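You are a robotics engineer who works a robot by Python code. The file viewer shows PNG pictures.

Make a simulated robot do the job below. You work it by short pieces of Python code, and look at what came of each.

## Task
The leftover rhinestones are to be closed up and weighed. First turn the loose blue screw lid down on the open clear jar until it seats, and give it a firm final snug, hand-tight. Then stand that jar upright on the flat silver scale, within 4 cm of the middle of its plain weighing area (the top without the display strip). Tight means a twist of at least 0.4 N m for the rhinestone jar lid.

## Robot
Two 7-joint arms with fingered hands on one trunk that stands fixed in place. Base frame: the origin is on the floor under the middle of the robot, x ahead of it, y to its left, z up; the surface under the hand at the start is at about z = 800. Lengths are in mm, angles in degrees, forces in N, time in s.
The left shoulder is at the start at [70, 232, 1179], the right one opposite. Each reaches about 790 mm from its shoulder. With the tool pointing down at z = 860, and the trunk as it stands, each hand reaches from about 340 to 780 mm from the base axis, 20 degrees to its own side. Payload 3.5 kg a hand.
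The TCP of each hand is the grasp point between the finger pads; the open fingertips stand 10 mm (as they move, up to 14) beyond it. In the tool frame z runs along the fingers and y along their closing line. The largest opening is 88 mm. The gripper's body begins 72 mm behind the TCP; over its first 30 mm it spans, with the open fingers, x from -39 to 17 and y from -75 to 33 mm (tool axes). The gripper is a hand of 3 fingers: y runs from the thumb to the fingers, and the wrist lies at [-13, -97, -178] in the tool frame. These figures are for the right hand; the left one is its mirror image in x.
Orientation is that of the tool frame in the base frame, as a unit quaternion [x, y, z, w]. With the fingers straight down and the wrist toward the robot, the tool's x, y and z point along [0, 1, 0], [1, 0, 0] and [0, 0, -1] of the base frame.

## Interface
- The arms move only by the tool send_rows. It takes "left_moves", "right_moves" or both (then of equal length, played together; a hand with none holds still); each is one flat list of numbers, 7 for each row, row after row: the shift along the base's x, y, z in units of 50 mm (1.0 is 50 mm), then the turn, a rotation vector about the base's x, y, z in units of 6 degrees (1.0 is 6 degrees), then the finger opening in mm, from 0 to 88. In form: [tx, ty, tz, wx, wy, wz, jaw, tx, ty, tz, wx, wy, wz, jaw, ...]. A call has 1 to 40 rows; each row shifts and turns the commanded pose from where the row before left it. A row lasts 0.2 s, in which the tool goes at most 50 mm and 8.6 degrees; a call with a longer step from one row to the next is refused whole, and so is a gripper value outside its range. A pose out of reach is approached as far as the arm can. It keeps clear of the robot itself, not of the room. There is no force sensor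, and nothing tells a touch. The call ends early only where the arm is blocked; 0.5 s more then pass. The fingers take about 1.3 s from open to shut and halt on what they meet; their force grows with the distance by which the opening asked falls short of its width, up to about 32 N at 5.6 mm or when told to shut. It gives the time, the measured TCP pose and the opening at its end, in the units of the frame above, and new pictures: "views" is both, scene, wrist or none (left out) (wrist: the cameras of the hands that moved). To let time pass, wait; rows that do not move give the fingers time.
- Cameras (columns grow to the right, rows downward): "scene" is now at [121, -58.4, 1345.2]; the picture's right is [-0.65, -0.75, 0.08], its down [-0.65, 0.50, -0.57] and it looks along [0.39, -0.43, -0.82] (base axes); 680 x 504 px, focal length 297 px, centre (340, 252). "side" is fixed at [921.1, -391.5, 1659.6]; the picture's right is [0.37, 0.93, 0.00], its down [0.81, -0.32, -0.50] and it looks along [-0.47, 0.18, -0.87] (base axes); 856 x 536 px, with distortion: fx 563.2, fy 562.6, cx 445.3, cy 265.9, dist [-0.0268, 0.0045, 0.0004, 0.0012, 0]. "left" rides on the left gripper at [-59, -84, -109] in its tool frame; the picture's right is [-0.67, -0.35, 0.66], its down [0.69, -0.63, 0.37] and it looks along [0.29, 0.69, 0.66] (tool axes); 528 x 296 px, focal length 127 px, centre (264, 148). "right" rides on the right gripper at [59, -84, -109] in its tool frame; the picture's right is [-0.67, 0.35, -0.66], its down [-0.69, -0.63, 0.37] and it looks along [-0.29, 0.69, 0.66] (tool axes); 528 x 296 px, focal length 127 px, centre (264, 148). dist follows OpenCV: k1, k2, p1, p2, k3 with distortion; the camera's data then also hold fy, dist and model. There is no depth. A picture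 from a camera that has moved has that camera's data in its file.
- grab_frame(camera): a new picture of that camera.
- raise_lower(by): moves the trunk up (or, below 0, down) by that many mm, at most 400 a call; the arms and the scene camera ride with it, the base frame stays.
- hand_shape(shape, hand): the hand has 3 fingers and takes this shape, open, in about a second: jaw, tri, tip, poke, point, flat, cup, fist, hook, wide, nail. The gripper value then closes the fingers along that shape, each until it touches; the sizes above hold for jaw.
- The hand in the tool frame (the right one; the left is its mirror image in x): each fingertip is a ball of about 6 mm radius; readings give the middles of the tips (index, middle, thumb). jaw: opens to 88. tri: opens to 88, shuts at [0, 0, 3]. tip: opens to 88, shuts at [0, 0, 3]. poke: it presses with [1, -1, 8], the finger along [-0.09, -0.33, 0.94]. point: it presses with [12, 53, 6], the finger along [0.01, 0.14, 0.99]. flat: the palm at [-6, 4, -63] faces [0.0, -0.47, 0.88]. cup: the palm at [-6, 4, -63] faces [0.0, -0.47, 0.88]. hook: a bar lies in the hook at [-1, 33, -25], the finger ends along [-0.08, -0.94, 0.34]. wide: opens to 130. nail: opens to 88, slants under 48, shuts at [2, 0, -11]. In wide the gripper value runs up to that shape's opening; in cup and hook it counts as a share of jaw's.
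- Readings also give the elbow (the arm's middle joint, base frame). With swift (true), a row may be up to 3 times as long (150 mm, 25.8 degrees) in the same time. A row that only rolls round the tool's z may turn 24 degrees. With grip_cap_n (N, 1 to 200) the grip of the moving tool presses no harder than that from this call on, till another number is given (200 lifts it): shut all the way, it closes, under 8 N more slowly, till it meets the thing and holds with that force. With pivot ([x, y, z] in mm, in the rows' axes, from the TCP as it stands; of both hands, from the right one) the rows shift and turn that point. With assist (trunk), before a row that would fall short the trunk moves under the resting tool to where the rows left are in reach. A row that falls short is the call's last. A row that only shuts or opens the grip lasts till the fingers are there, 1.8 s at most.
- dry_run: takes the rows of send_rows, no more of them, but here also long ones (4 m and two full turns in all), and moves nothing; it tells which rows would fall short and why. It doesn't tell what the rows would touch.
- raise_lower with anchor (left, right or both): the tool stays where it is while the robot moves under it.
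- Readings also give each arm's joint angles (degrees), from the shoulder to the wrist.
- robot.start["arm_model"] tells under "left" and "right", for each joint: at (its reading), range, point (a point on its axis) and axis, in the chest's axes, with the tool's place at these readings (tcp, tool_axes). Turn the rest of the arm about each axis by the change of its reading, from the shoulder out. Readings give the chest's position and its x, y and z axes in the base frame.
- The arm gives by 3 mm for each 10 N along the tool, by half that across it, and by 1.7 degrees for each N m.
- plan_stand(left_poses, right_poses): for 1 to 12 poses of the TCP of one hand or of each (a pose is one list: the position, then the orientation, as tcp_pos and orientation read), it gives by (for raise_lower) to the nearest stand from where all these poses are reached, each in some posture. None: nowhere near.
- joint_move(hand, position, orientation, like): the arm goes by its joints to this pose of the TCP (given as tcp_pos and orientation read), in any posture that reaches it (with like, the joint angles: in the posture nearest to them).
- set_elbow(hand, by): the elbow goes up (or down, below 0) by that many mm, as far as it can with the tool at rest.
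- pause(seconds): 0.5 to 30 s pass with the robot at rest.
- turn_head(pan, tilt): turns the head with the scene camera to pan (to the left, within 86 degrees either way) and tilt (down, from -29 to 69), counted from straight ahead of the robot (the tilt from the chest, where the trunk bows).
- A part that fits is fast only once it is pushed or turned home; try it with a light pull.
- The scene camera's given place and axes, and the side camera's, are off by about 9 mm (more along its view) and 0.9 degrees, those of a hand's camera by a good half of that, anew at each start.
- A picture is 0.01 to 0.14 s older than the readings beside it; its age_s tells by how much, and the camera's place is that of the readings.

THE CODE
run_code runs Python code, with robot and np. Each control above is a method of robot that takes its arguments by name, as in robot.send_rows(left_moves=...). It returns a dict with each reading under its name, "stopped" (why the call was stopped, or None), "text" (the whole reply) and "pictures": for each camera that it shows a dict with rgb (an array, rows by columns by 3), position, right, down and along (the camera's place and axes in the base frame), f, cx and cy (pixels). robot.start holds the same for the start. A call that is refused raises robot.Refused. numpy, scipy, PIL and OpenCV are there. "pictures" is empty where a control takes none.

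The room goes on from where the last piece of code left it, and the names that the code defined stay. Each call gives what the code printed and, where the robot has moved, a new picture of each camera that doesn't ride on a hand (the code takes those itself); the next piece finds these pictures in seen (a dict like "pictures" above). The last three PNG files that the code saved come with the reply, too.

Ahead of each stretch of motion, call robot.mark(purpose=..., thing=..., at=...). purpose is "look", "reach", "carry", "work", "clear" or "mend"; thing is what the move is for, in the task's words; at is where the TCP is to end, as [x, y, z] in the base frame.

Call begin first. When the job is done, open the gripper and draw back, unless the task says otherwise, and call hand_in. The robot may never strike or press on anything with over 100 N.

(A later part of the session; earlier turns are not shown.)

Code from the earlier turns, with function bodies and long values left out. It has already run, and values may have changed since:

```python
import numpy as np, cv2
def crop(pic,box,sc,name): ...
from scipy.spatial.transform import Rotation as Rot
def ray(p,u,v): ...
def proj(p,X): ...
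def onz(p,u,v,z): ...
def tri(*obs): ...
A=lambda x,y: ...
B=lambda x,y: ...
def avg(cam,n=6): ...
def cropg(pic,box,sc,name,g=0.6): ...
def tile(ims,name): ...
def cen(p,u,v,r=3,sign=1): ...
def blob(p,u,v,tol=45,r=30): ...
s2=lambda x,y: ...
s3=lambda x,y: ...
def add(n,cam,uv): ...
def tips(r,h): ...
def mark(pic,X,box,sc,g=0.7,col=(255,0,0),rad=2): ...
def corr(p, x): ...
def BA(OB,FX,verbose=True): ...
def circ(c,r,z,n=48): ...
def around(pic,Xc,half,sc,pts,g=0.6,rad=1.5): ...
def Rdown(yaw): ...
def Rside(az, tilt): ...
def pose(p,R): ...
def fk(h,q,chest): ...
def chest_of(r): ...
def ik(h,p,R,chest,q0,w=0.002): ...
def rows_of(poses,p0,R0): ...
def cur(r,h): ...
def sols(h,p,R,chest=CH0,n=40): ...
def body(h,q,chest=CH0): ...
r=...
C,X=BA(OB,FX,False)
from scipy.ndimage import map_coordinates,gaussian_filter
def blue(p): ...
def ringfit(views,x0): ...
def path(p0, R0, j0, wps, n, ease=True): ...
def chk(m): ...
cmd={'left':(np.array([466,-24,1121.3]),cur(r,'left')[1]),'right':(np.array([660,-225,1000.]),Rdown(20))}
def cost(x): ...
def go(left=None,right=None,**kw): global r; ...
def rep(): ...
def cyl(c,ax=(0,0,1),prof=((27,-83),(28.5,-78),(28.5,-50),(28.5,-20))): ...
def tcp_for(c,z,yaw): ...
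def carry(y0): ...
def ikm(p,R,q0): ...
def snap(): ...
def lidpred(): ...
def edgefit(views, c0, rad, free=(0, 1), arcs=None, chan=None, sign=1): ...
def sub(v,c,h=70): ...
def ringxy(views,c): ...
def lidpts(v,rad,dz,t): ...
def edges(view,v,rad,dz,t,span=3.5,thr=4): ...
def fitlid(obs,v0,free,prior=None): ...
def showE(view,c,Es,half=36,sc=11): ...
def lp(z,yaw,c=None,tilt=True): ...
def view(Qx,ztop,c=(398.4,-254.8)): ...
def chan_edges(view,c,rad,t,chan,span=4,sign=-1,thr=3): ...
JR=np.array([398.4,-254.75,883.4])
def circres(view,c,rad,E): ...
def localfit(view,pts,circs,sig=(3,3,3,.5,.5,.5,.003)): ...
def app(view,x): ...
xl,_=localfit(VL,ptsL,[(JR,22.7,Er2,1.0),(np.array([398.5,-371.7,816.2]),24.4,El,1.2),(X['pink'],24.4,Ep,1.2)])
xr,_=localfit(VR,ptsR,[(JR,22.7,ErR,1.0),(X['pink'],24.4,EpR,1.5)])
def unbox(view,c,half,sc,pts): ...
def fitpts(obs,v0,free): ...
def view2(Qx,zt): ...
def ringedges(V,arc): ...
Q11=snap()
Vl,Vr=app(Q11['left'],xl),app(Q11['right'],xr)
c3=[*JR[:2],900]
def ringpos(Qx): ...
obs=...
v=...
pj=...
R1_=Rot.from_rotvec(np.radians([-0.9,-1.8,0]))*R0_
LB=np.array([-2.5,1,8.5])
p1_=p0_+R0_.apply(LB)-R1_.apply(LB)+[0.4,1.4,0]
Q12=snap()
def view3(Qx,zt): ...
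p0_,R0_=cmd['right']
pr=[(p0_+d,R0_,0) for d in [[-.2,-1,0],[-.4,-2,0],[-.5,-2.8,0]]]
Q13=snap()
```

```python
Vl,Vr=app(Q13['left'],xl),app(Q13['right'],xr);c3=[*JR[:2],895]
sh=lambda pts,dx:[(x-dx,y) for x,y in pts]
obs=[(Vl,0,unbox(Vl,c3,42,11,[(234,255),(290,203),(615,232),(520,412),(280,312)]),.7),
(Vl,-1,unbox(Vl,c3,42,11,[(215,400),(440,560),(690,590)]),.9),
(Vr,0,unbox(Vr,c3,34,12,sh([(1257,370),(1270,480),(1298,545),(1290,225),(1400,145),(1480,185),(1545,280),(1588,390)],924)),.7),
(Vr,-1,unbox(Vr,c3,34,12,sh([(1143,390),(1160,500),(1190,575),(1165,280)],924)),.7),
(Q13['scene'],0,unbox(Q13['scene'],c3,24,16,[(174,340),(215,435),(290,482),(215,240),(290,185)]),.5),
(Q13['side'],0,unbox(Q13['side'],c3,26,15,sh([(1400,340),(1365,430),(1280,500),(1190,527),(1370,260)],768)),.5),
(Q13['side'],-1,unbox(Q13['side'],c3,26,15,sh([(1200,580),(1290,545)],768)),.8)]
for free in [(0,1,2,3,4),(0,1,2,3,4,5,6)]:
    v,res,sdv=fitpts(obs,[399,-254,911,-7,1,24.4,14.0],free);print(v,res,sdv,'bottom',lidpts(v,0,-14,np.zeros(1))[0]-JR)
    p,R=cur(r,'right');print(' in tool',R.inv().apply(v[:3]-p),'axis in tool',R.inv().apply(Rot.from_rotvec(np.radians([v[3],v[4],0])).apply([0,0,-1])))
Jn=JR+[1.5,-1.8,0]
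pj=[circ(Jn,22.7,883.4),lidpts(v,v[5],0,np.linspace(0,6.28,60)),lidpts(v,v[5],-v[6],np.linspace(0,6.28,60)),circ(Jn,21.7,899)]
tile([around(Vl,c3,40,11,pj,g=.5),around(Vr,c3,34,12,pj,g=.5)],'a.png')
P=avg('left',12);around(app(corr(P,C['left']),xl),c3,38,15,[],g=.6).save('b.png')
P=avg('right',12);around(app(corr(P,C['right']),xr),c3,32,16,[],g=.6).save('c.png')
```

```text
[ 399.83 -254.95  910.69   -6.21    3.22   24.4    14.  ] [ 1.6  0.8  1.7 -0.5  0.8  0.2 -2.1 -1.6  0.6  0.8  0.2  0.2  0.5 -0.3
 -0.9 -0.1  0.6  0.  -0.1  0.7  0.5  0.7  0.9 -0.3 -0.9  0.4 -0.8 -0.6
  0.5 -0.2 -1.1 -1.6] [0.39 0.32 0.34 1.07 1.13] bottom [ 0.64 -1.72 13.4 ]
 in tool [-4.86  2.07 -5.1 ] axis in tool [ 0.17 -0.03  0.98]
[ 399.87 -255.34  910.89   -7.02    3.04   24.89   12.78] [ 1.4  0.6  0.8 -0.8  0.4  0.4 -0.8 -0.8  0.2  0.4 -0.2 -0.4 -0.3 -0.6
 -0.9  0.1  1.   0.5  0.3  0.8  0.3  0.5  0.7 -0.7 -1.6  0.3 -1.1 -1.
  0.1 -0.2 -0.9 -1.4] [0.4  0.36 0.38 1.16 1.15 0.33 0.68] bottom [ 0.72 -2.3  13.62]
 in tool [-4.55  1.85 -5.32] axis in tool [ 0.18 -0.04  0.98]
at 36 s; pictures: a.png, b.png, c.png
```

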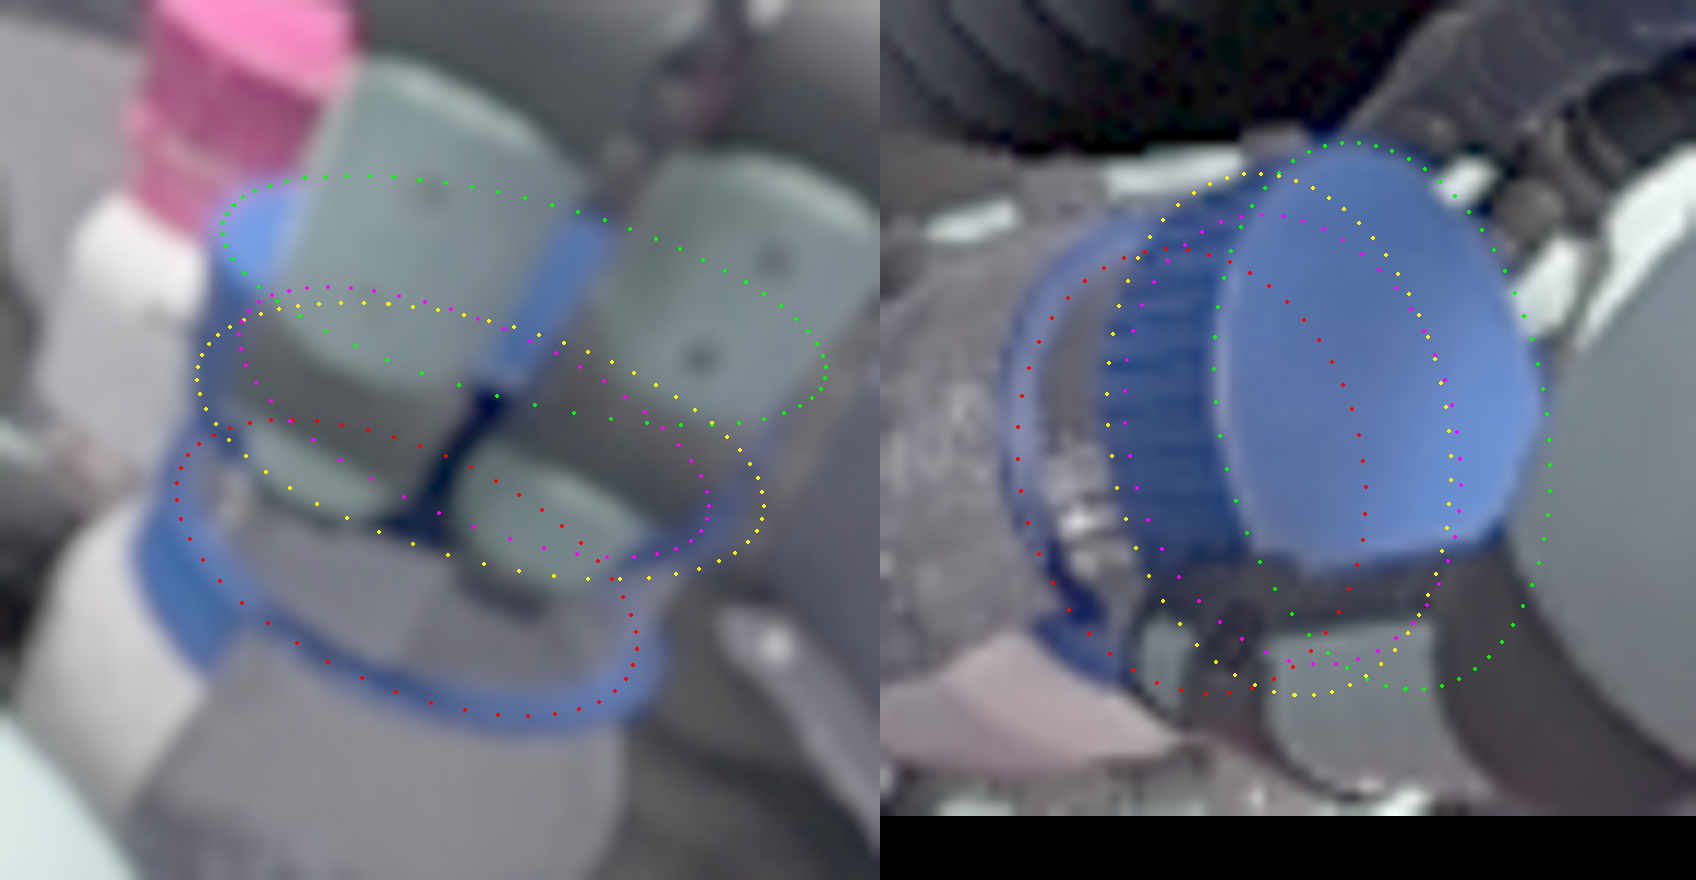

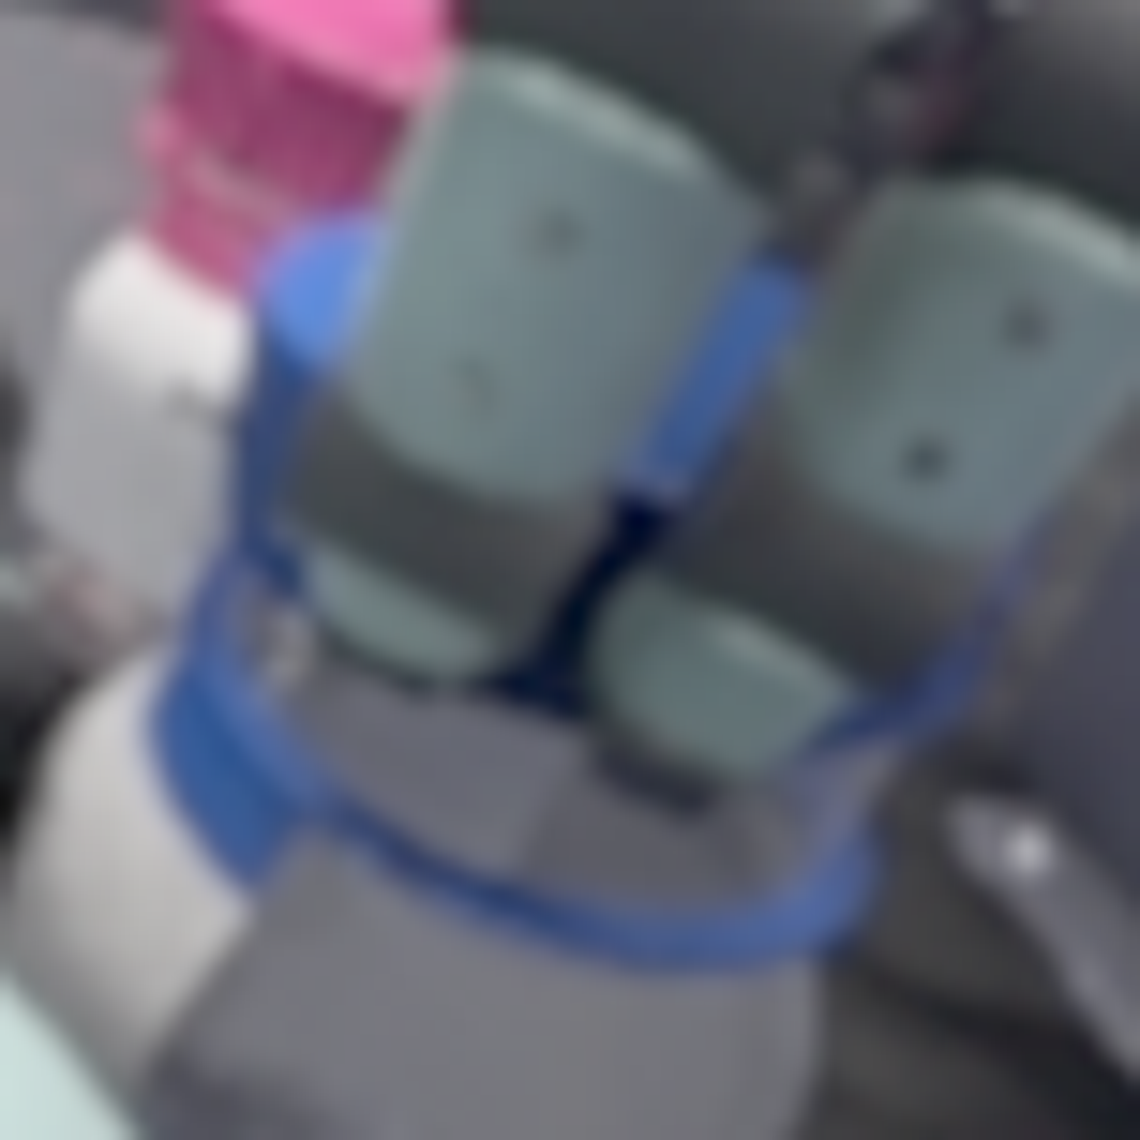

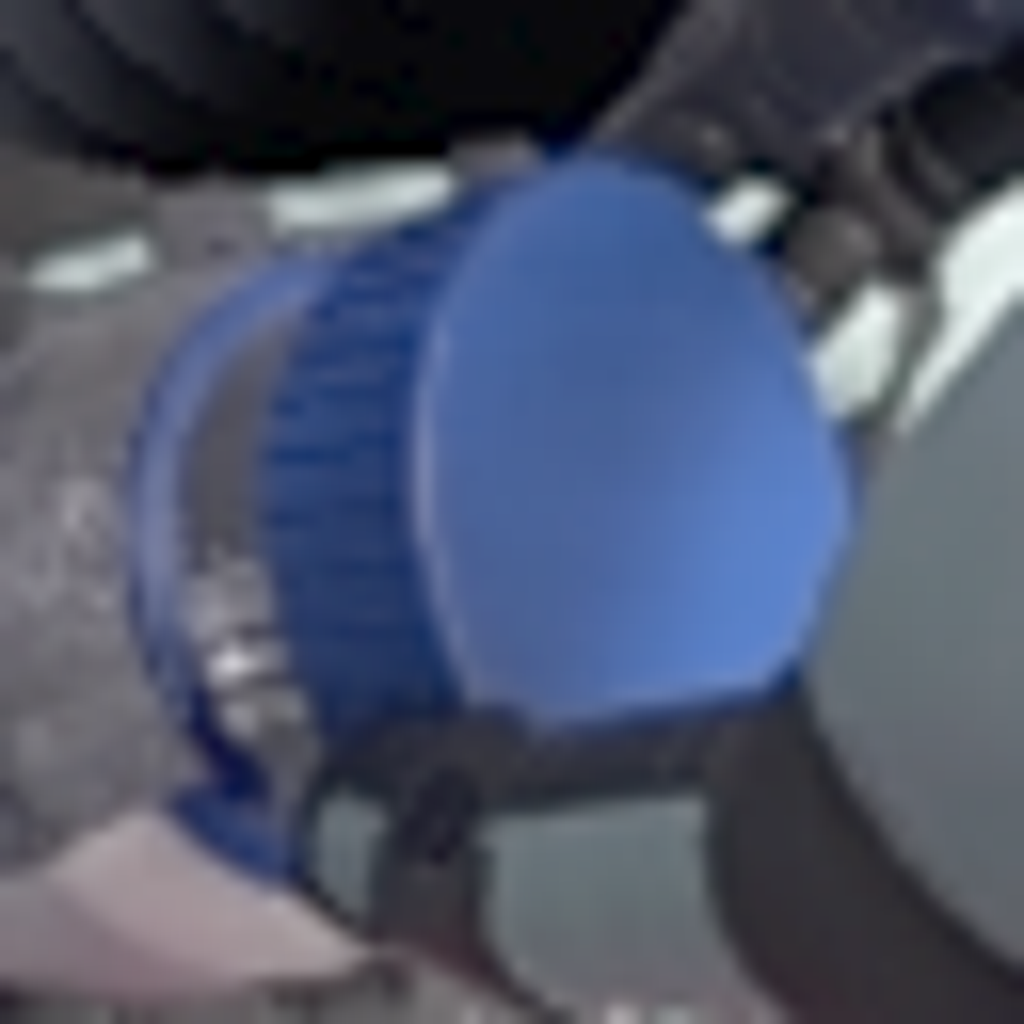

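```python
LC=np.array([-2.6,1.2,0])
def turn(p0,R0,dyaw,dz,n,dxy=(0,0),jaw=0,lc=None,ease=False):
    lc=LC if lc is None else lc
    c=p0+R0.apply(lc);out=[]
    u=np.arange(1,n+1)/n
    if ease:
        v=np.minimum(1,np.minimum((np.arange(n)+1)/2.,(n-np.arange(n))/2.5));u=np.cumsum(v)/v.sum()
    for a in u:
        R=Rot.from_euler('z',dyaw*a,degrees=True)*R0
        out.append((c+np.array([dxy[0]*a,dxy[1]*a,dz*a])-R.apply(lc),R,jaw))
    return out
pr=turn(*cmd['right'],-42,-2.0,7);print(chk(rows_of(pr,*cmd['right'])))
robot.mark(purpose='work',thing='blue screw lid',at=[float(v) for v in pr[-1][0]])
go(right=pr)
Q14=snap();view3(Q14,cur(r,'right')[0][2]+5.4)
```

```text
(7, np.float64(0.4), np.float64(6.0))
t 37.3 stopped None
left [ 399.6 -260.6  838. ] dpos [ 0.68 -0.19  0.  ] drot [ 0.25 -0.13 -0.02] gap 42.6 [[-3.6, 31.2, 3.0], [9.9, 33.3, 3.8], [0.2, -28.4, 1.5]] [46.8, -1.6, -73.1, 83.1, -7.9, -58.0, 155.5]
right [ 397.5 -258.9  903.6] dpos [-0.43 -0.39  1.55] drot [-0.06  0.17 -0.05] gap 38.2 [[4.8, 26.3, 3.4], [-9.5, 27.5, 2.9], [0.1, -27.0, 1.7]] [46.8, 78.2, -47.0, 108.3, 141.6, -81.6, -55.4]
at 37 s; pictures: scene, side, a.png, c.png
```

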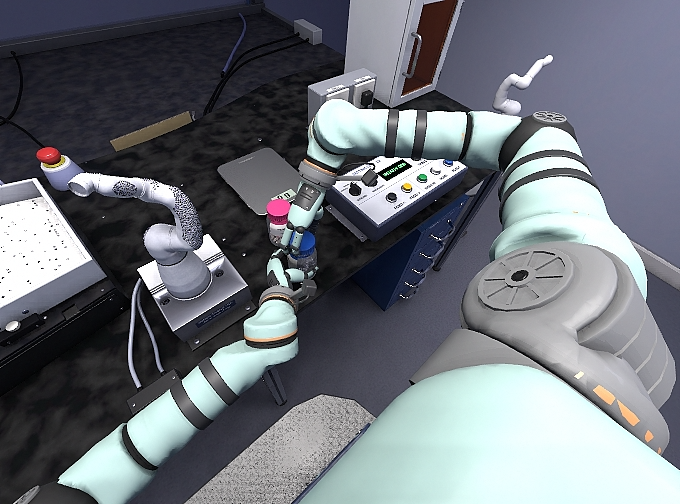

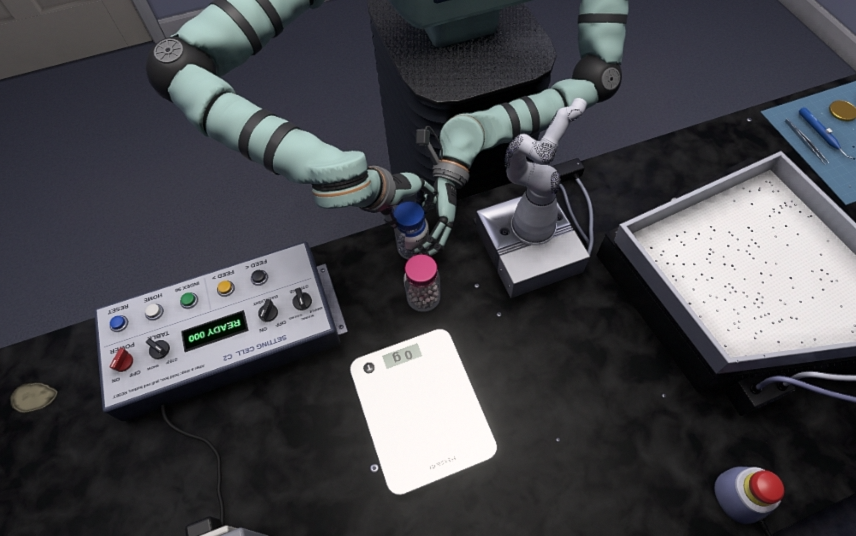

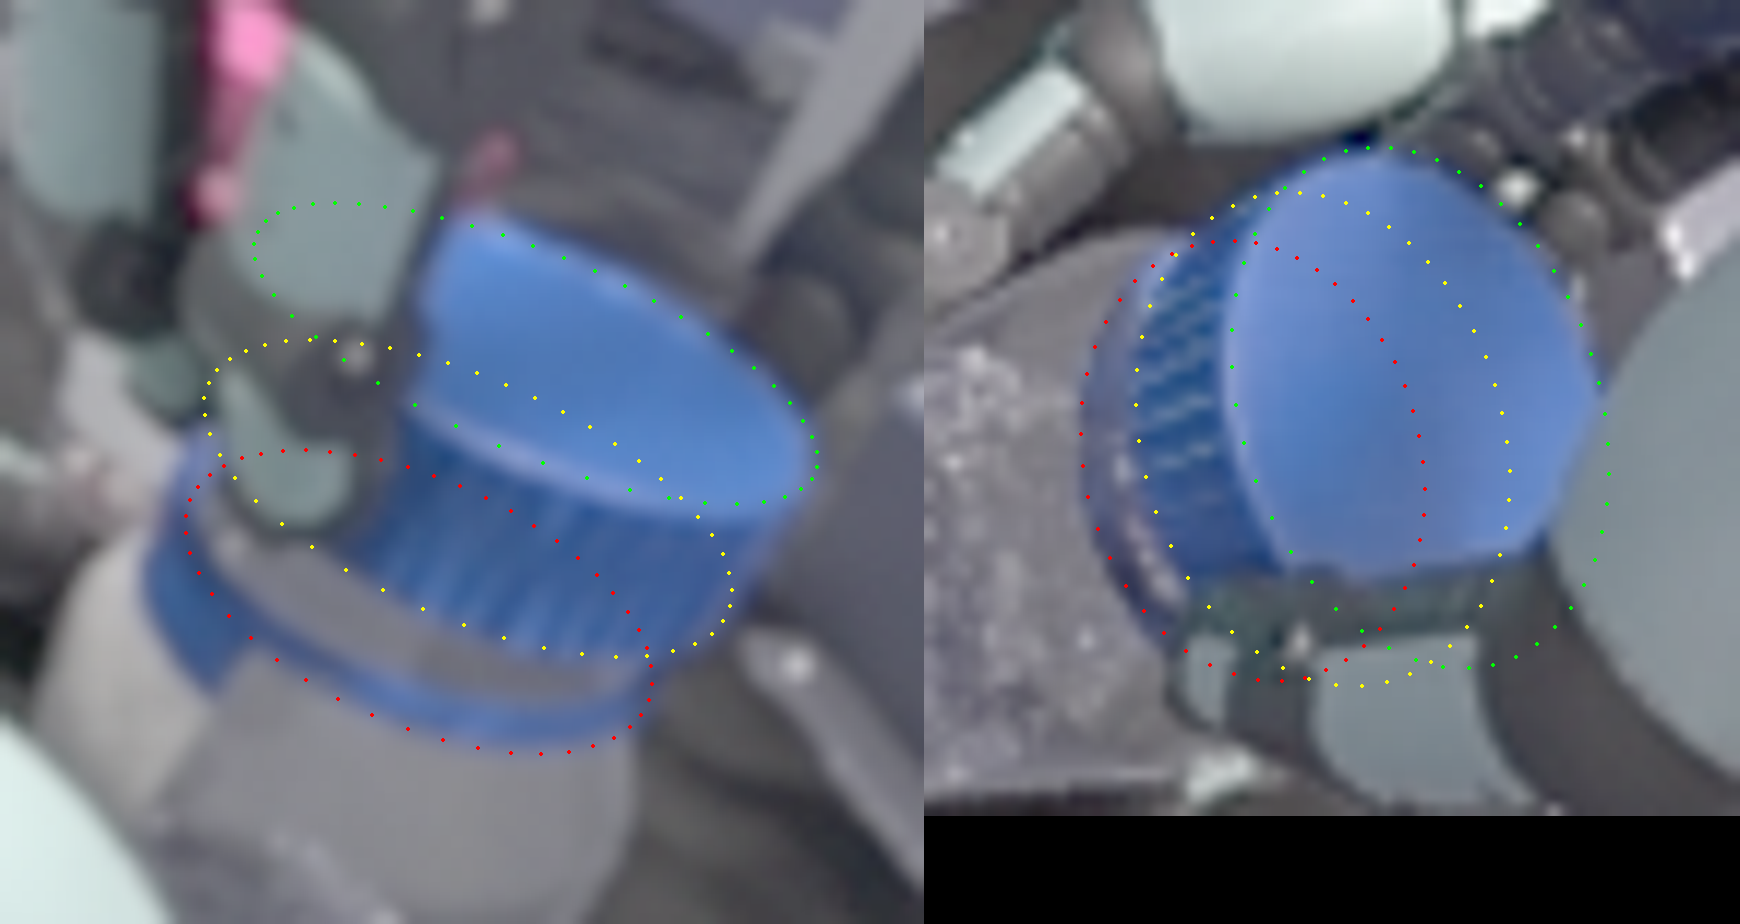

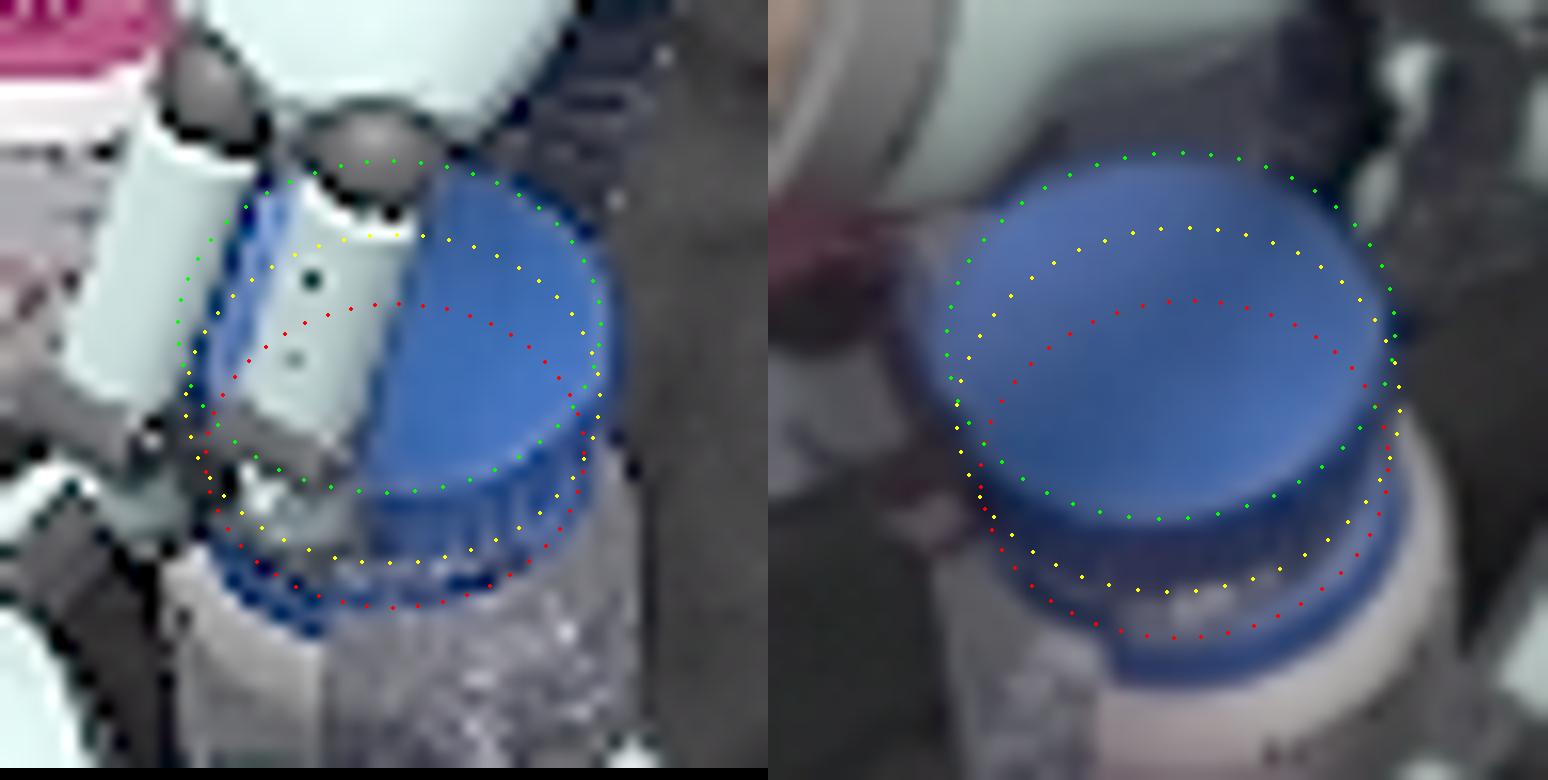

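```python
pr=turn(*cmd['right'],-24,-4.0,5,dxy=(0.2,0.5));print(chk(rows_of(pr,*cmd['right'])))
robot.mark(purpose='work',thing='blue screw lid',at=[float(v) for v in pr[-1][0]])
go(right=pr)
Q15=snap();view3(Q15,cur(r,'right')[0][2]+5.4)
```

```text
(5, np.float64(0.9), np.float64(4.8))
t 38.7 stopped None
left [ 399.6 -260.8  837.9] dpos [ 0.68 -0.39 -0.1 ] drot [ 0.21 -0.18 -0.08] gap 42.5 [[-4.4, 30.8, 2.7], [9.9, 33.3, 3.8], [0.2, -28.4, 1.5]] [46.9, -1.6, -73.2, 82.9, -7.9, -57.8, 155.5]
right [ 398.7 -257.1  899.9] dpos [ 1.19 -0.11  1.85] drot [0.29 0.15 0.15] gap 37.7 [[4.8, 26.3, 3.4], [-9.4, 26.7, 2.3], [-2.2, -26.7, 2.1]] [40.3, 84.6, -45.0, 116.8, 127.7, -59.2, -40.7]
at 39 s; pictures: scene, side, a.png, c.png
```

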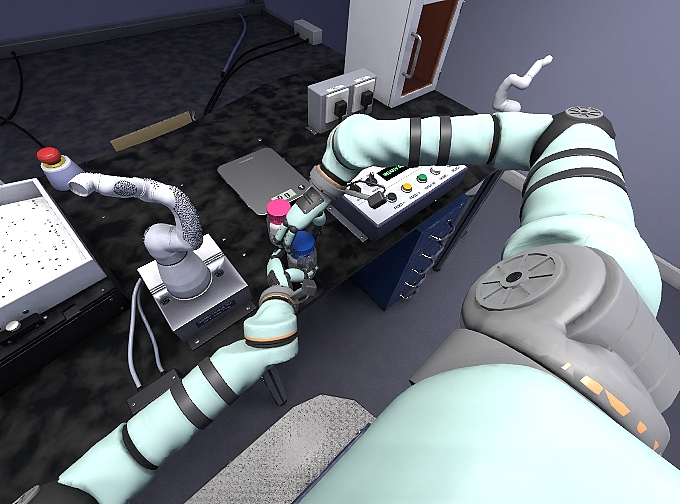

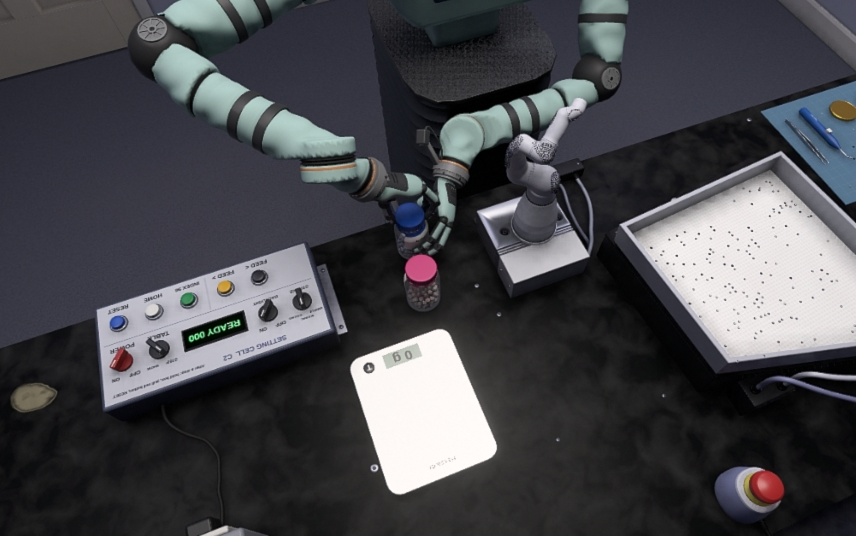

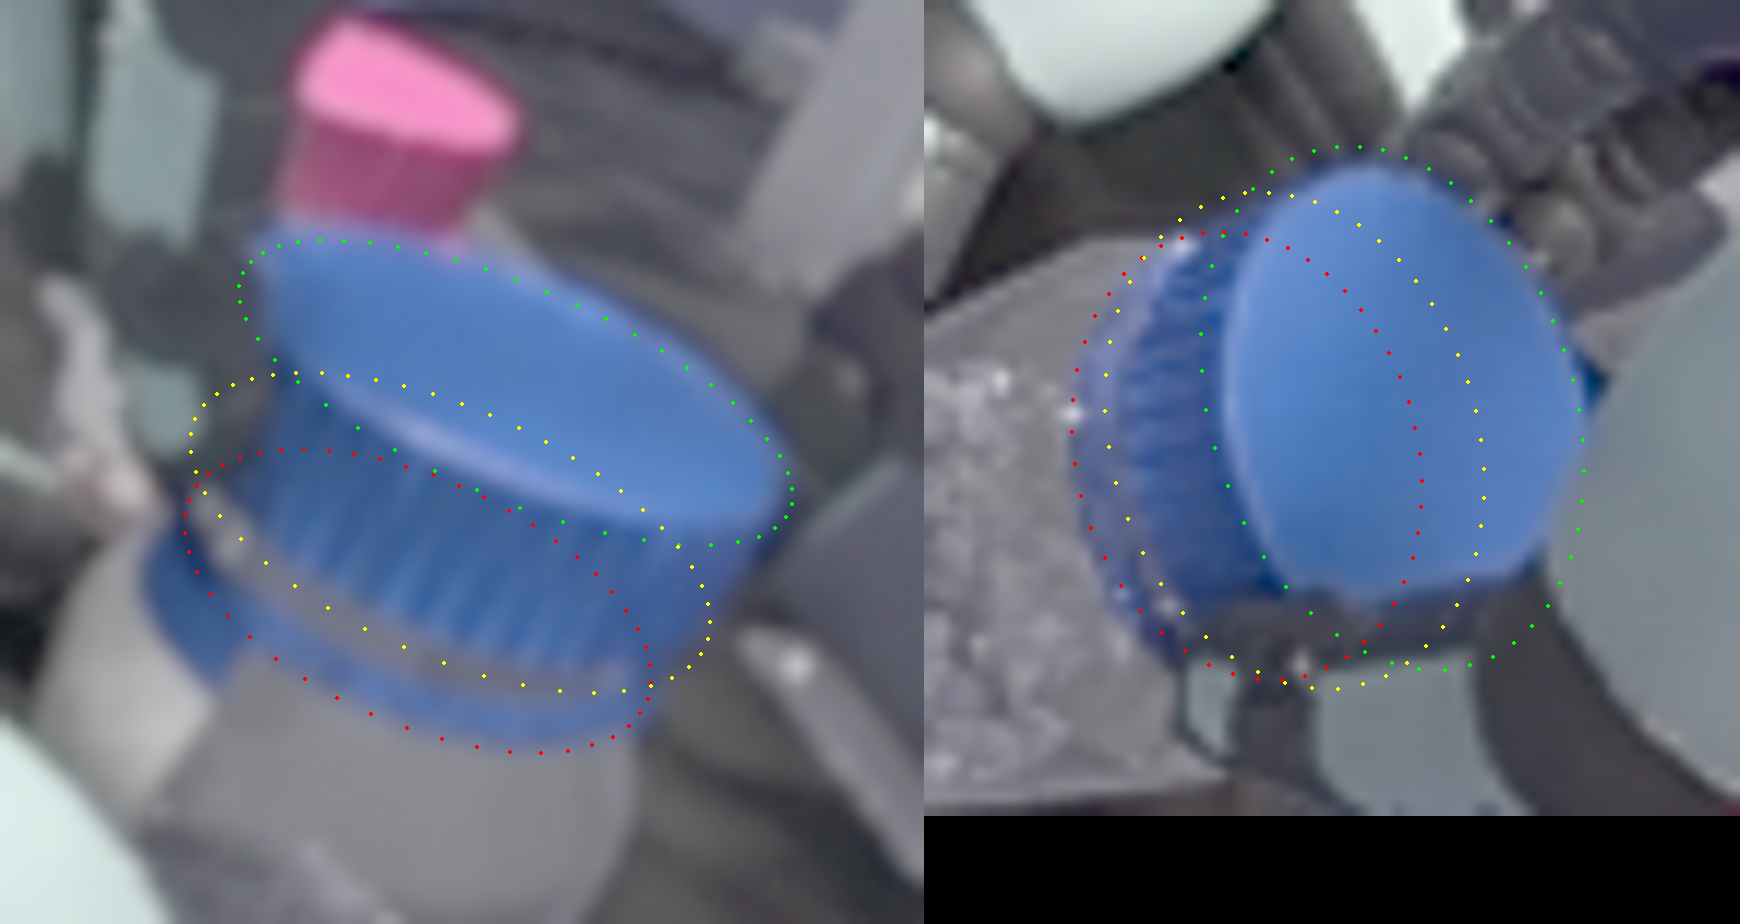

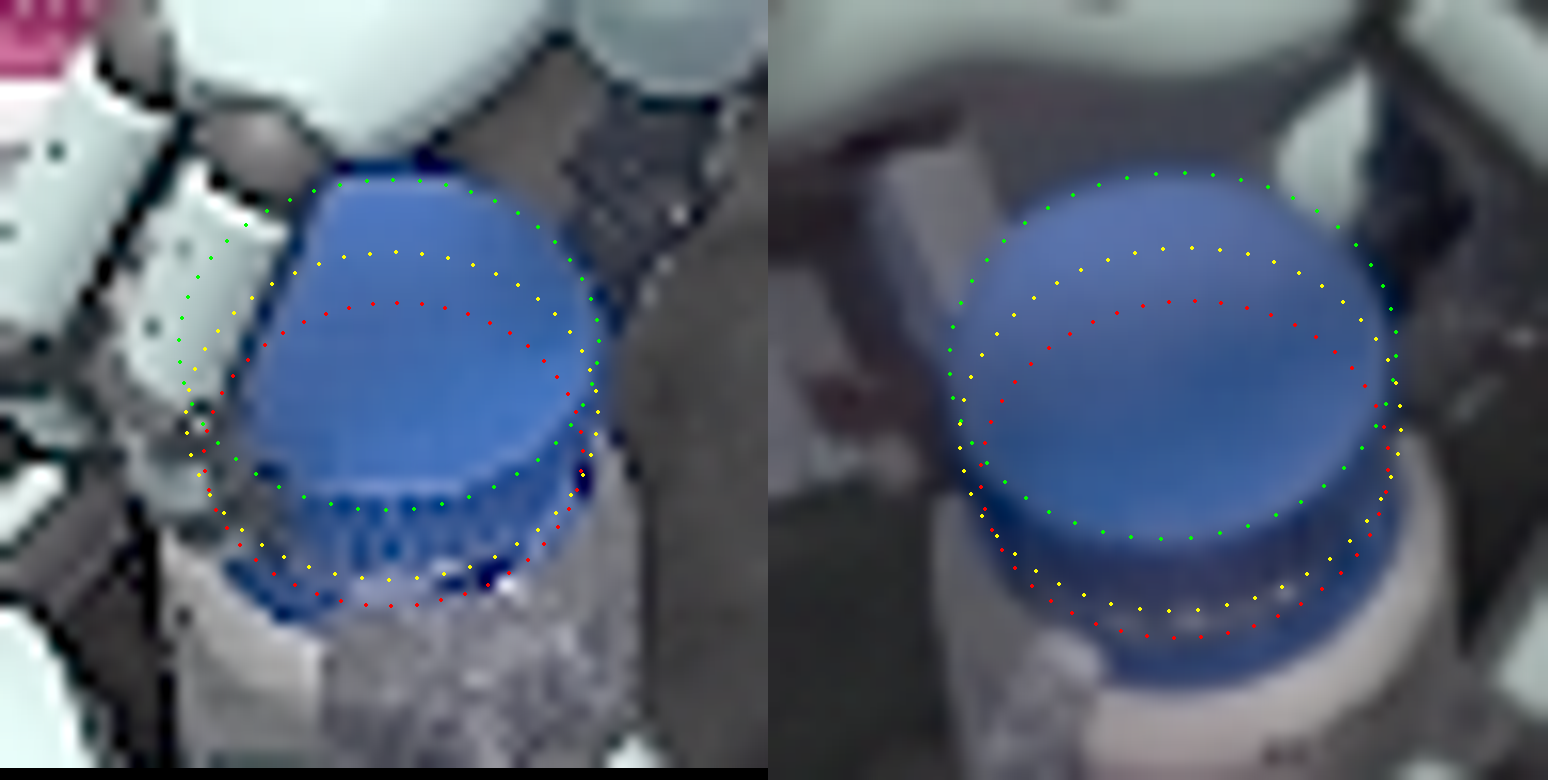

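```python
def autolid(Qx,v0,cs=('left','scene','side','right'),free=(0,1,2,3,4),show=False):
    v=np.array(v0,float);tt=np.radians(np.arange(0,360,6.))
    for it in range(3):
        obs=[];Es=[]
        for c in cs:
            V=Qx[c];V=app(V,xl) if c=='left' else V
            V=sub(V,v[:3],70) if c!='side' else V
            a=V['rgb'].astype(float);chn=a[...,2]
            u=proj(V,lidpts(v,v[5],0,tt));u2=proj(V,lidpts(v,v[5],0,tt+.01));tn=u2-u;tn/=np.linalg.norm(tn,axis=1)[:,None]
            n=np.stack([tn[:,1],-tn[:,0]],1);n*=np.sign(((u-proj(V,v[:3])[0])*n).sum(1))[:,None]
            s=np.arange(-3,3.01,.1);pp=[]
            cf=gaussian_filter(chn,.3);rf=gaussian_filter(a[...,0],.3)
            for i in range(len(tt)):
                q=u[i]+s[:,None]*n[i];b=map_coordinates(cf,q.T[::-1],order=1);rr=map_coordinates(rf,q.T[::-1],order=1)
                g=-gaussian_filter(np.gradient(b),3)*10;k=g.argmax()
                if 5<k<len(s)-6 and g[k]>8 and (b-rr)[max(0,k-15)]>40: pp.append(q[k])
            if pp: obs.append((V,0,np.array(pp),{'left':.8,'right':2.0,'scene':.5,'side':.5}[c]))
        v,res,sdv=fitpts(obs,v,free)
    if show: tile([showE(o[0],v[:3],[[(0,p,0) for p in o[2]]],32,7) for o in obs],'b.png')
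    return v
lv=[]
for Qx,z in ((Q14,909),(Q15,906.5)):
    print(autolid(Qx,[399.3,-255.5,z,.1,.1,24.4,14],cs=('left','scene','side')))
pr=turn(*cmd['right'],-69,-1.5,9,dxy=(-0.5,0.3));m=rows_of(pr,*cmd['right']);print(chk(m),robot.dry_run(right_moves=m)['text'][:100])
robot.mark(purpose='work',thing='blue screw lid',at=[float(v) for v in pr[-1][0]])
go(right=pr)
Q16=snap();view3(Q16,cur(r,'right')[0][2]+6)
print(autolid(Q16,[399.3,-255.5,905.5,.1,.1,24.4,14],cs=('left','scene','side'),show=True))
```

```text
[ 398.05 -256.18  908.48   -0.48   -1.61   24.4    14.  ]
[ 399.43 -255.48  906.13    1.02   -0.96   24.4    14.  ]
(9, np.float64(0.5), np.float64(7.7)) every row is in reach
right fingertips at the last pose, as now bent (base frame): [[422.0, -242.0, 
t 40.9 stopped None
left [ 397.3 -260.   838.7] dpos [-1.62  0.41  0.7 ] drot [ 0.14 -0.25 -0.04] gap 42.5 [[-4.4, 30.8, 2.7], [9.9, 33.3, 3.8], [0.2, -28.4, 1.5]] [46.8, -1.7, -73.2, 82.9, -8.1, -57.9, 155.6]
right [ 398.1 -253.2  898.7] dpos [0.21 0.37 2.15] drot [0.4  0.08 0.15] gap 37.8 [[4.8, 26.3, 3.4], [-9.4, 26.7, 2.3], [0.8, -27.6, 2.1]] [34.1, 83.9, -43.3, 140.0, 58.5, -70.9, 79.6]
[ 397.04 -254.53  904.72   -0.85   -1.02   24.4    14.  ]
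at 41 s; pictures: scene, side, a.png, c.png, b.png
```

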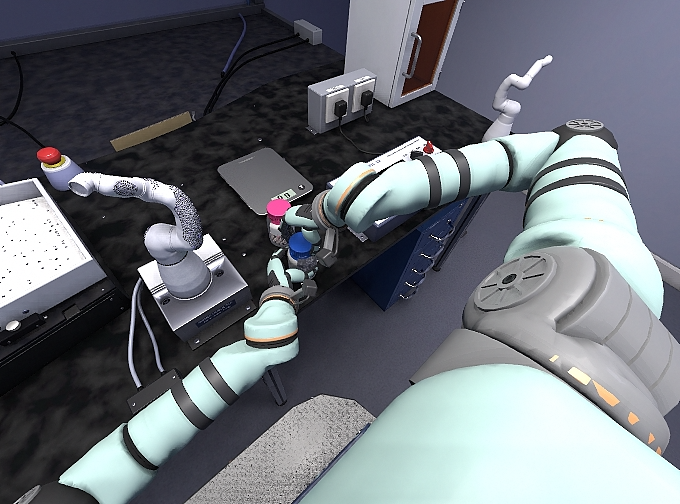

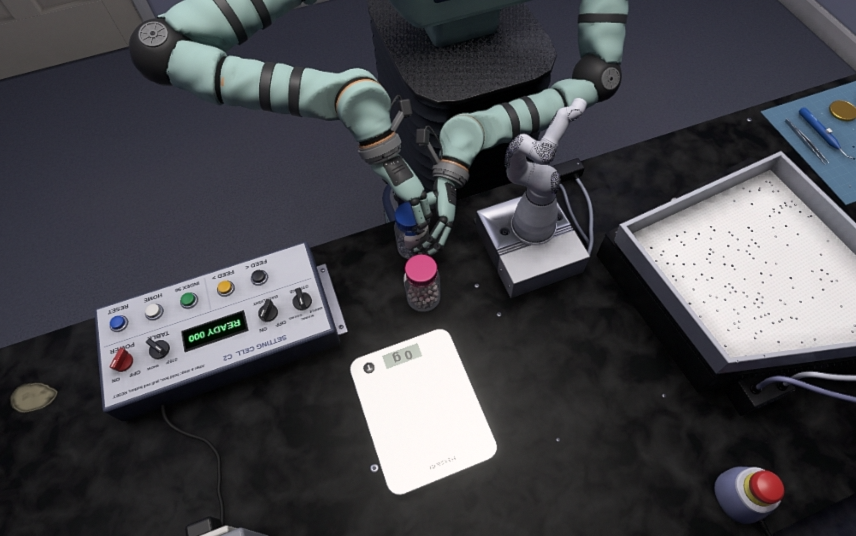

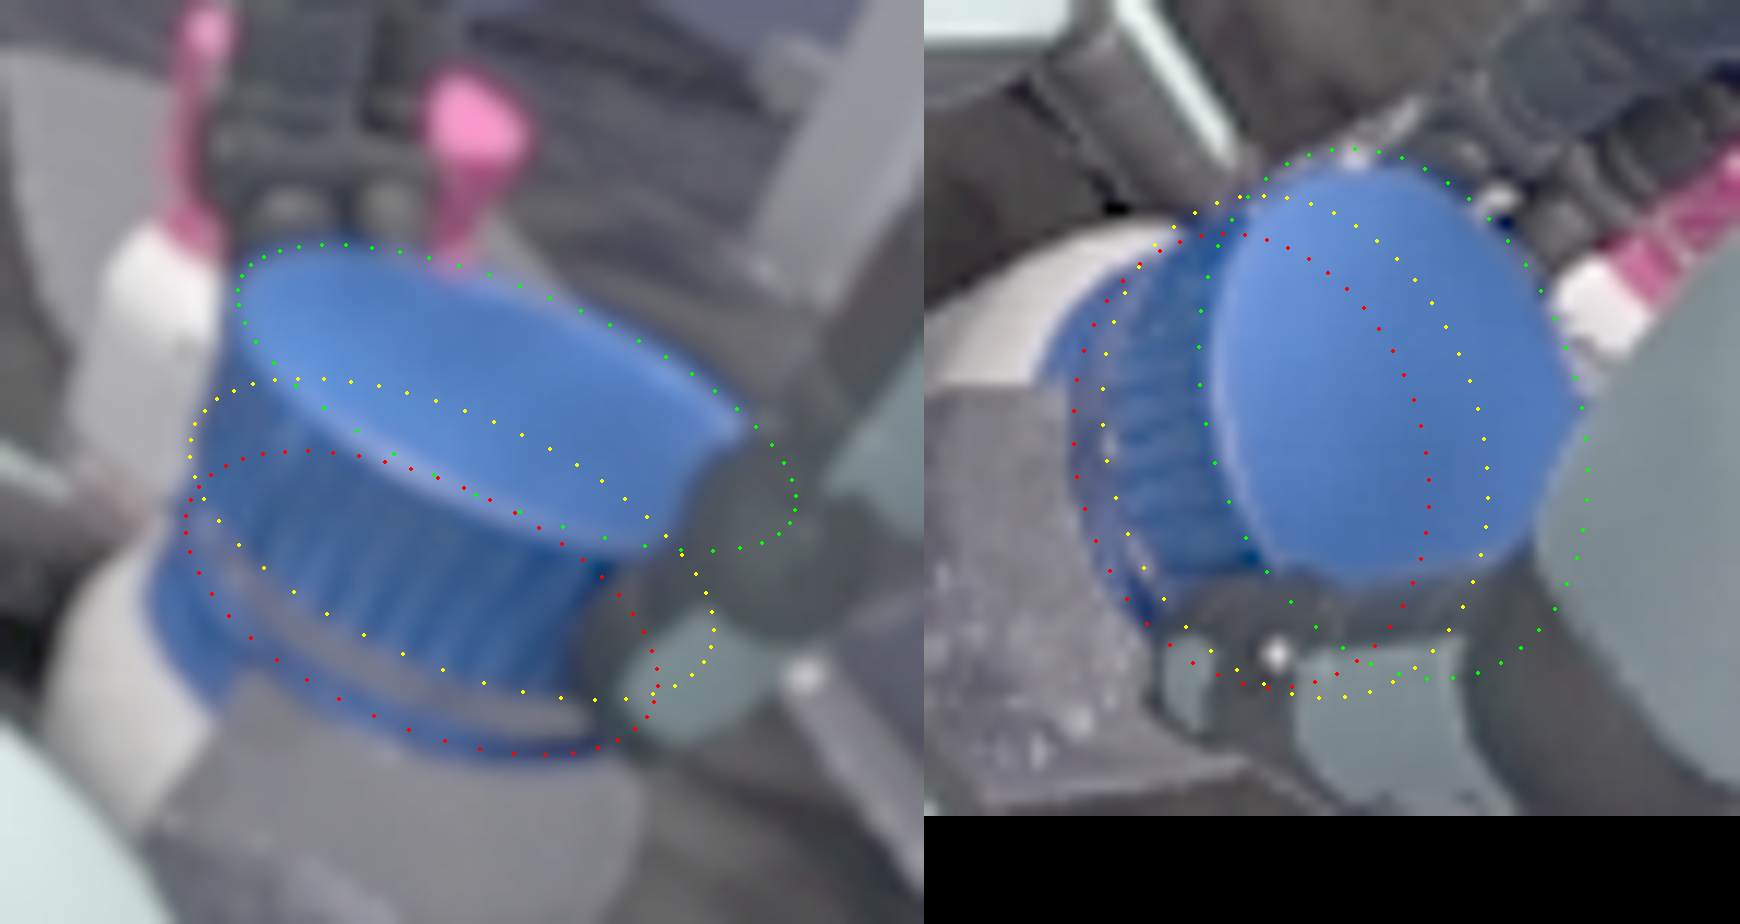

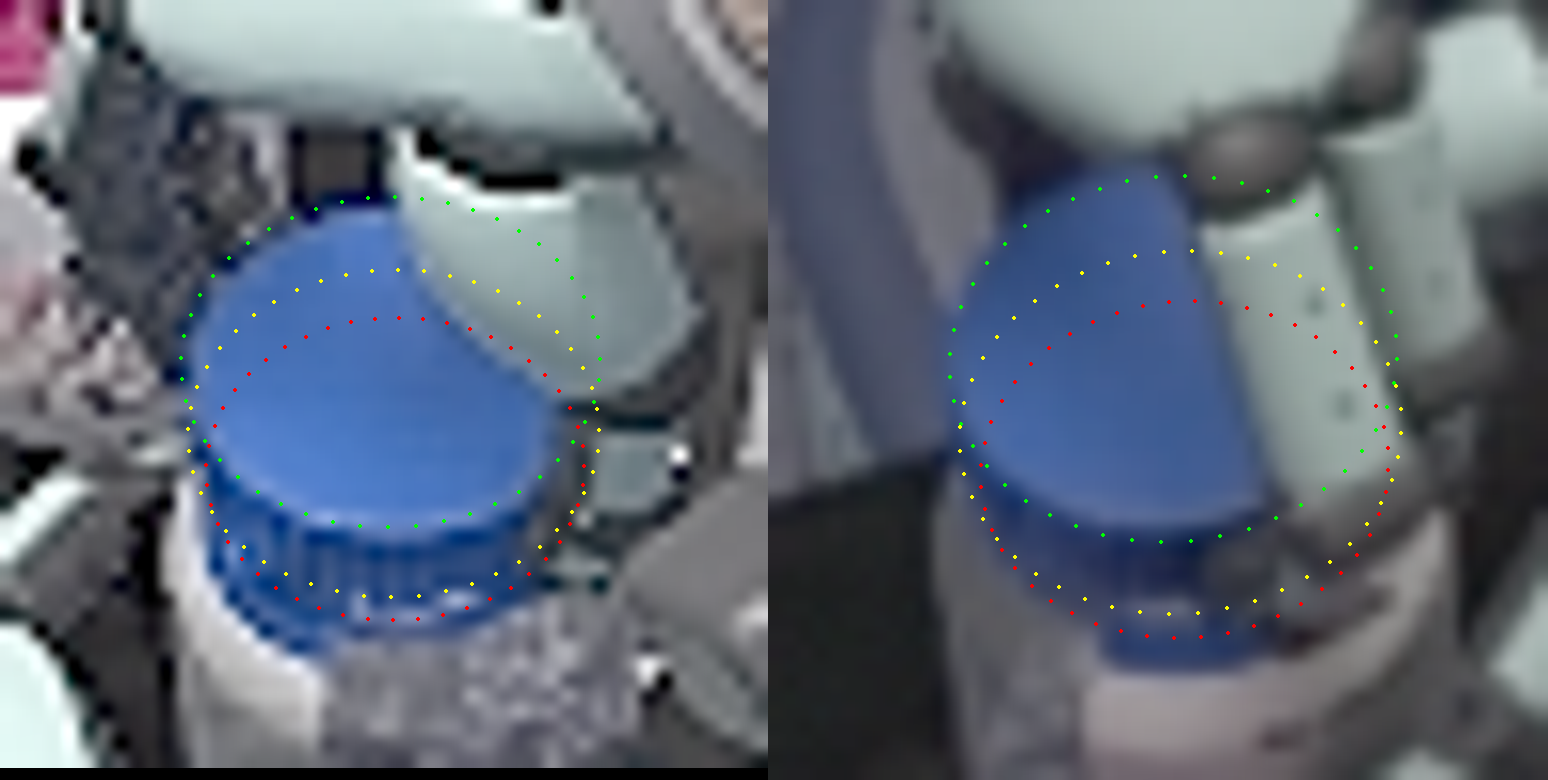

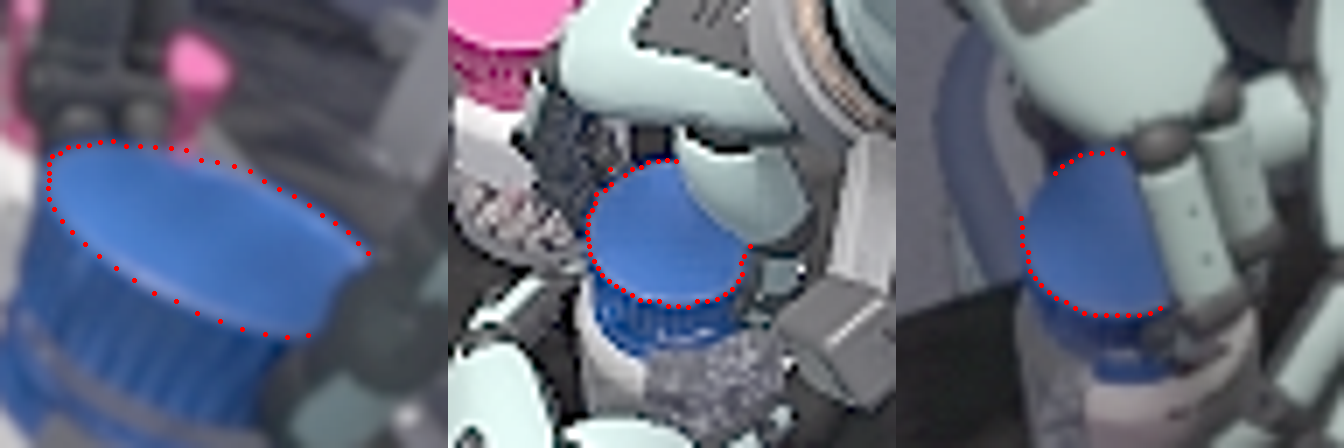

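```python
CA=np.array([400.3,-255.9]);LC=np.array([-2.3,0,0])
def at(yaw,z,jaw):
    o=Rdown(yaw).apply(LC);return (np.array([CA[0]-o[0],CA[1]-o[1],z]),Rdown(yaw),jaw)
def regrip(y_from,y_to,z):
    p,R=cmd['right'];pm=np.array([*CA,z]);n=int(np.ceil((y_to-y_from)/21))
    rows=[(p,R,66),(pm,Rdown(y_from),66)]+[(pm,Rdown(y),66) for y in np.linspace(y_from,y_to,n+1)[1:]]
    return rows+[at(y_to,z,58),at(y_to,z,0)]
pr=regrip(15,150,897.4);m=rows_of(pr,*cmd['right']);t=robot.dry_run(right_moves=m)['text'];print(chk(m),t[:200])
if t.startswith('every'):
    robot.mark(purpose='work',thing='blue screw lid',at=[float(v) for v in pr[-1][0]])
    go(right=pr)
    Q17=snap();view3(Q17,904.7)
    print(autolid(Q17,[399,-255,904.7,.1,.1,24.4,14],cs=('left','scene','side','right'),show=True))
```

```text
(11, np.float64(3.5), np.float64(19.3)) every row is in reach
right fingertips at the last pose, as now bent (base frame): [[374.0, -250.0, 894.0], [380.0, -237.0, 894.0], [422.0, -273.0, 895.0]]
t 45.3 stopped None
left [ 397.8 -260.1  839.2] dpos [-1.12  0.31  1.2 ] drot [ 0.2  -0.09  0.05] gap 42.5 [[-3.8, 31.2, 2.5], [9.9, 33.3, 3.8], [0.2, -28.4, 1.5]] [46.8, -1.6, -73.1, 83.1, -7.8, -58.1, 155.4]
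right [ 398.2 -259.3  897.1] dpos [-0.95 -1.41 -0.3 ] drot [ 0.16 -0.04 -0.16] gap 42.2 [[5.3, 26.4, 3.1], [-9.1, 29.3, 2.9], [-0.1, -27.4, 1.3]] [60.0, 66.1, -56.6, 97.5, 154.7, -118.0, -67.4]
[ 398.61 -253.78  903.6     3.56   -1.07   24.4    14.  ]
at 45 s; pictures: scene, side, a.png, c.png, b.png
```

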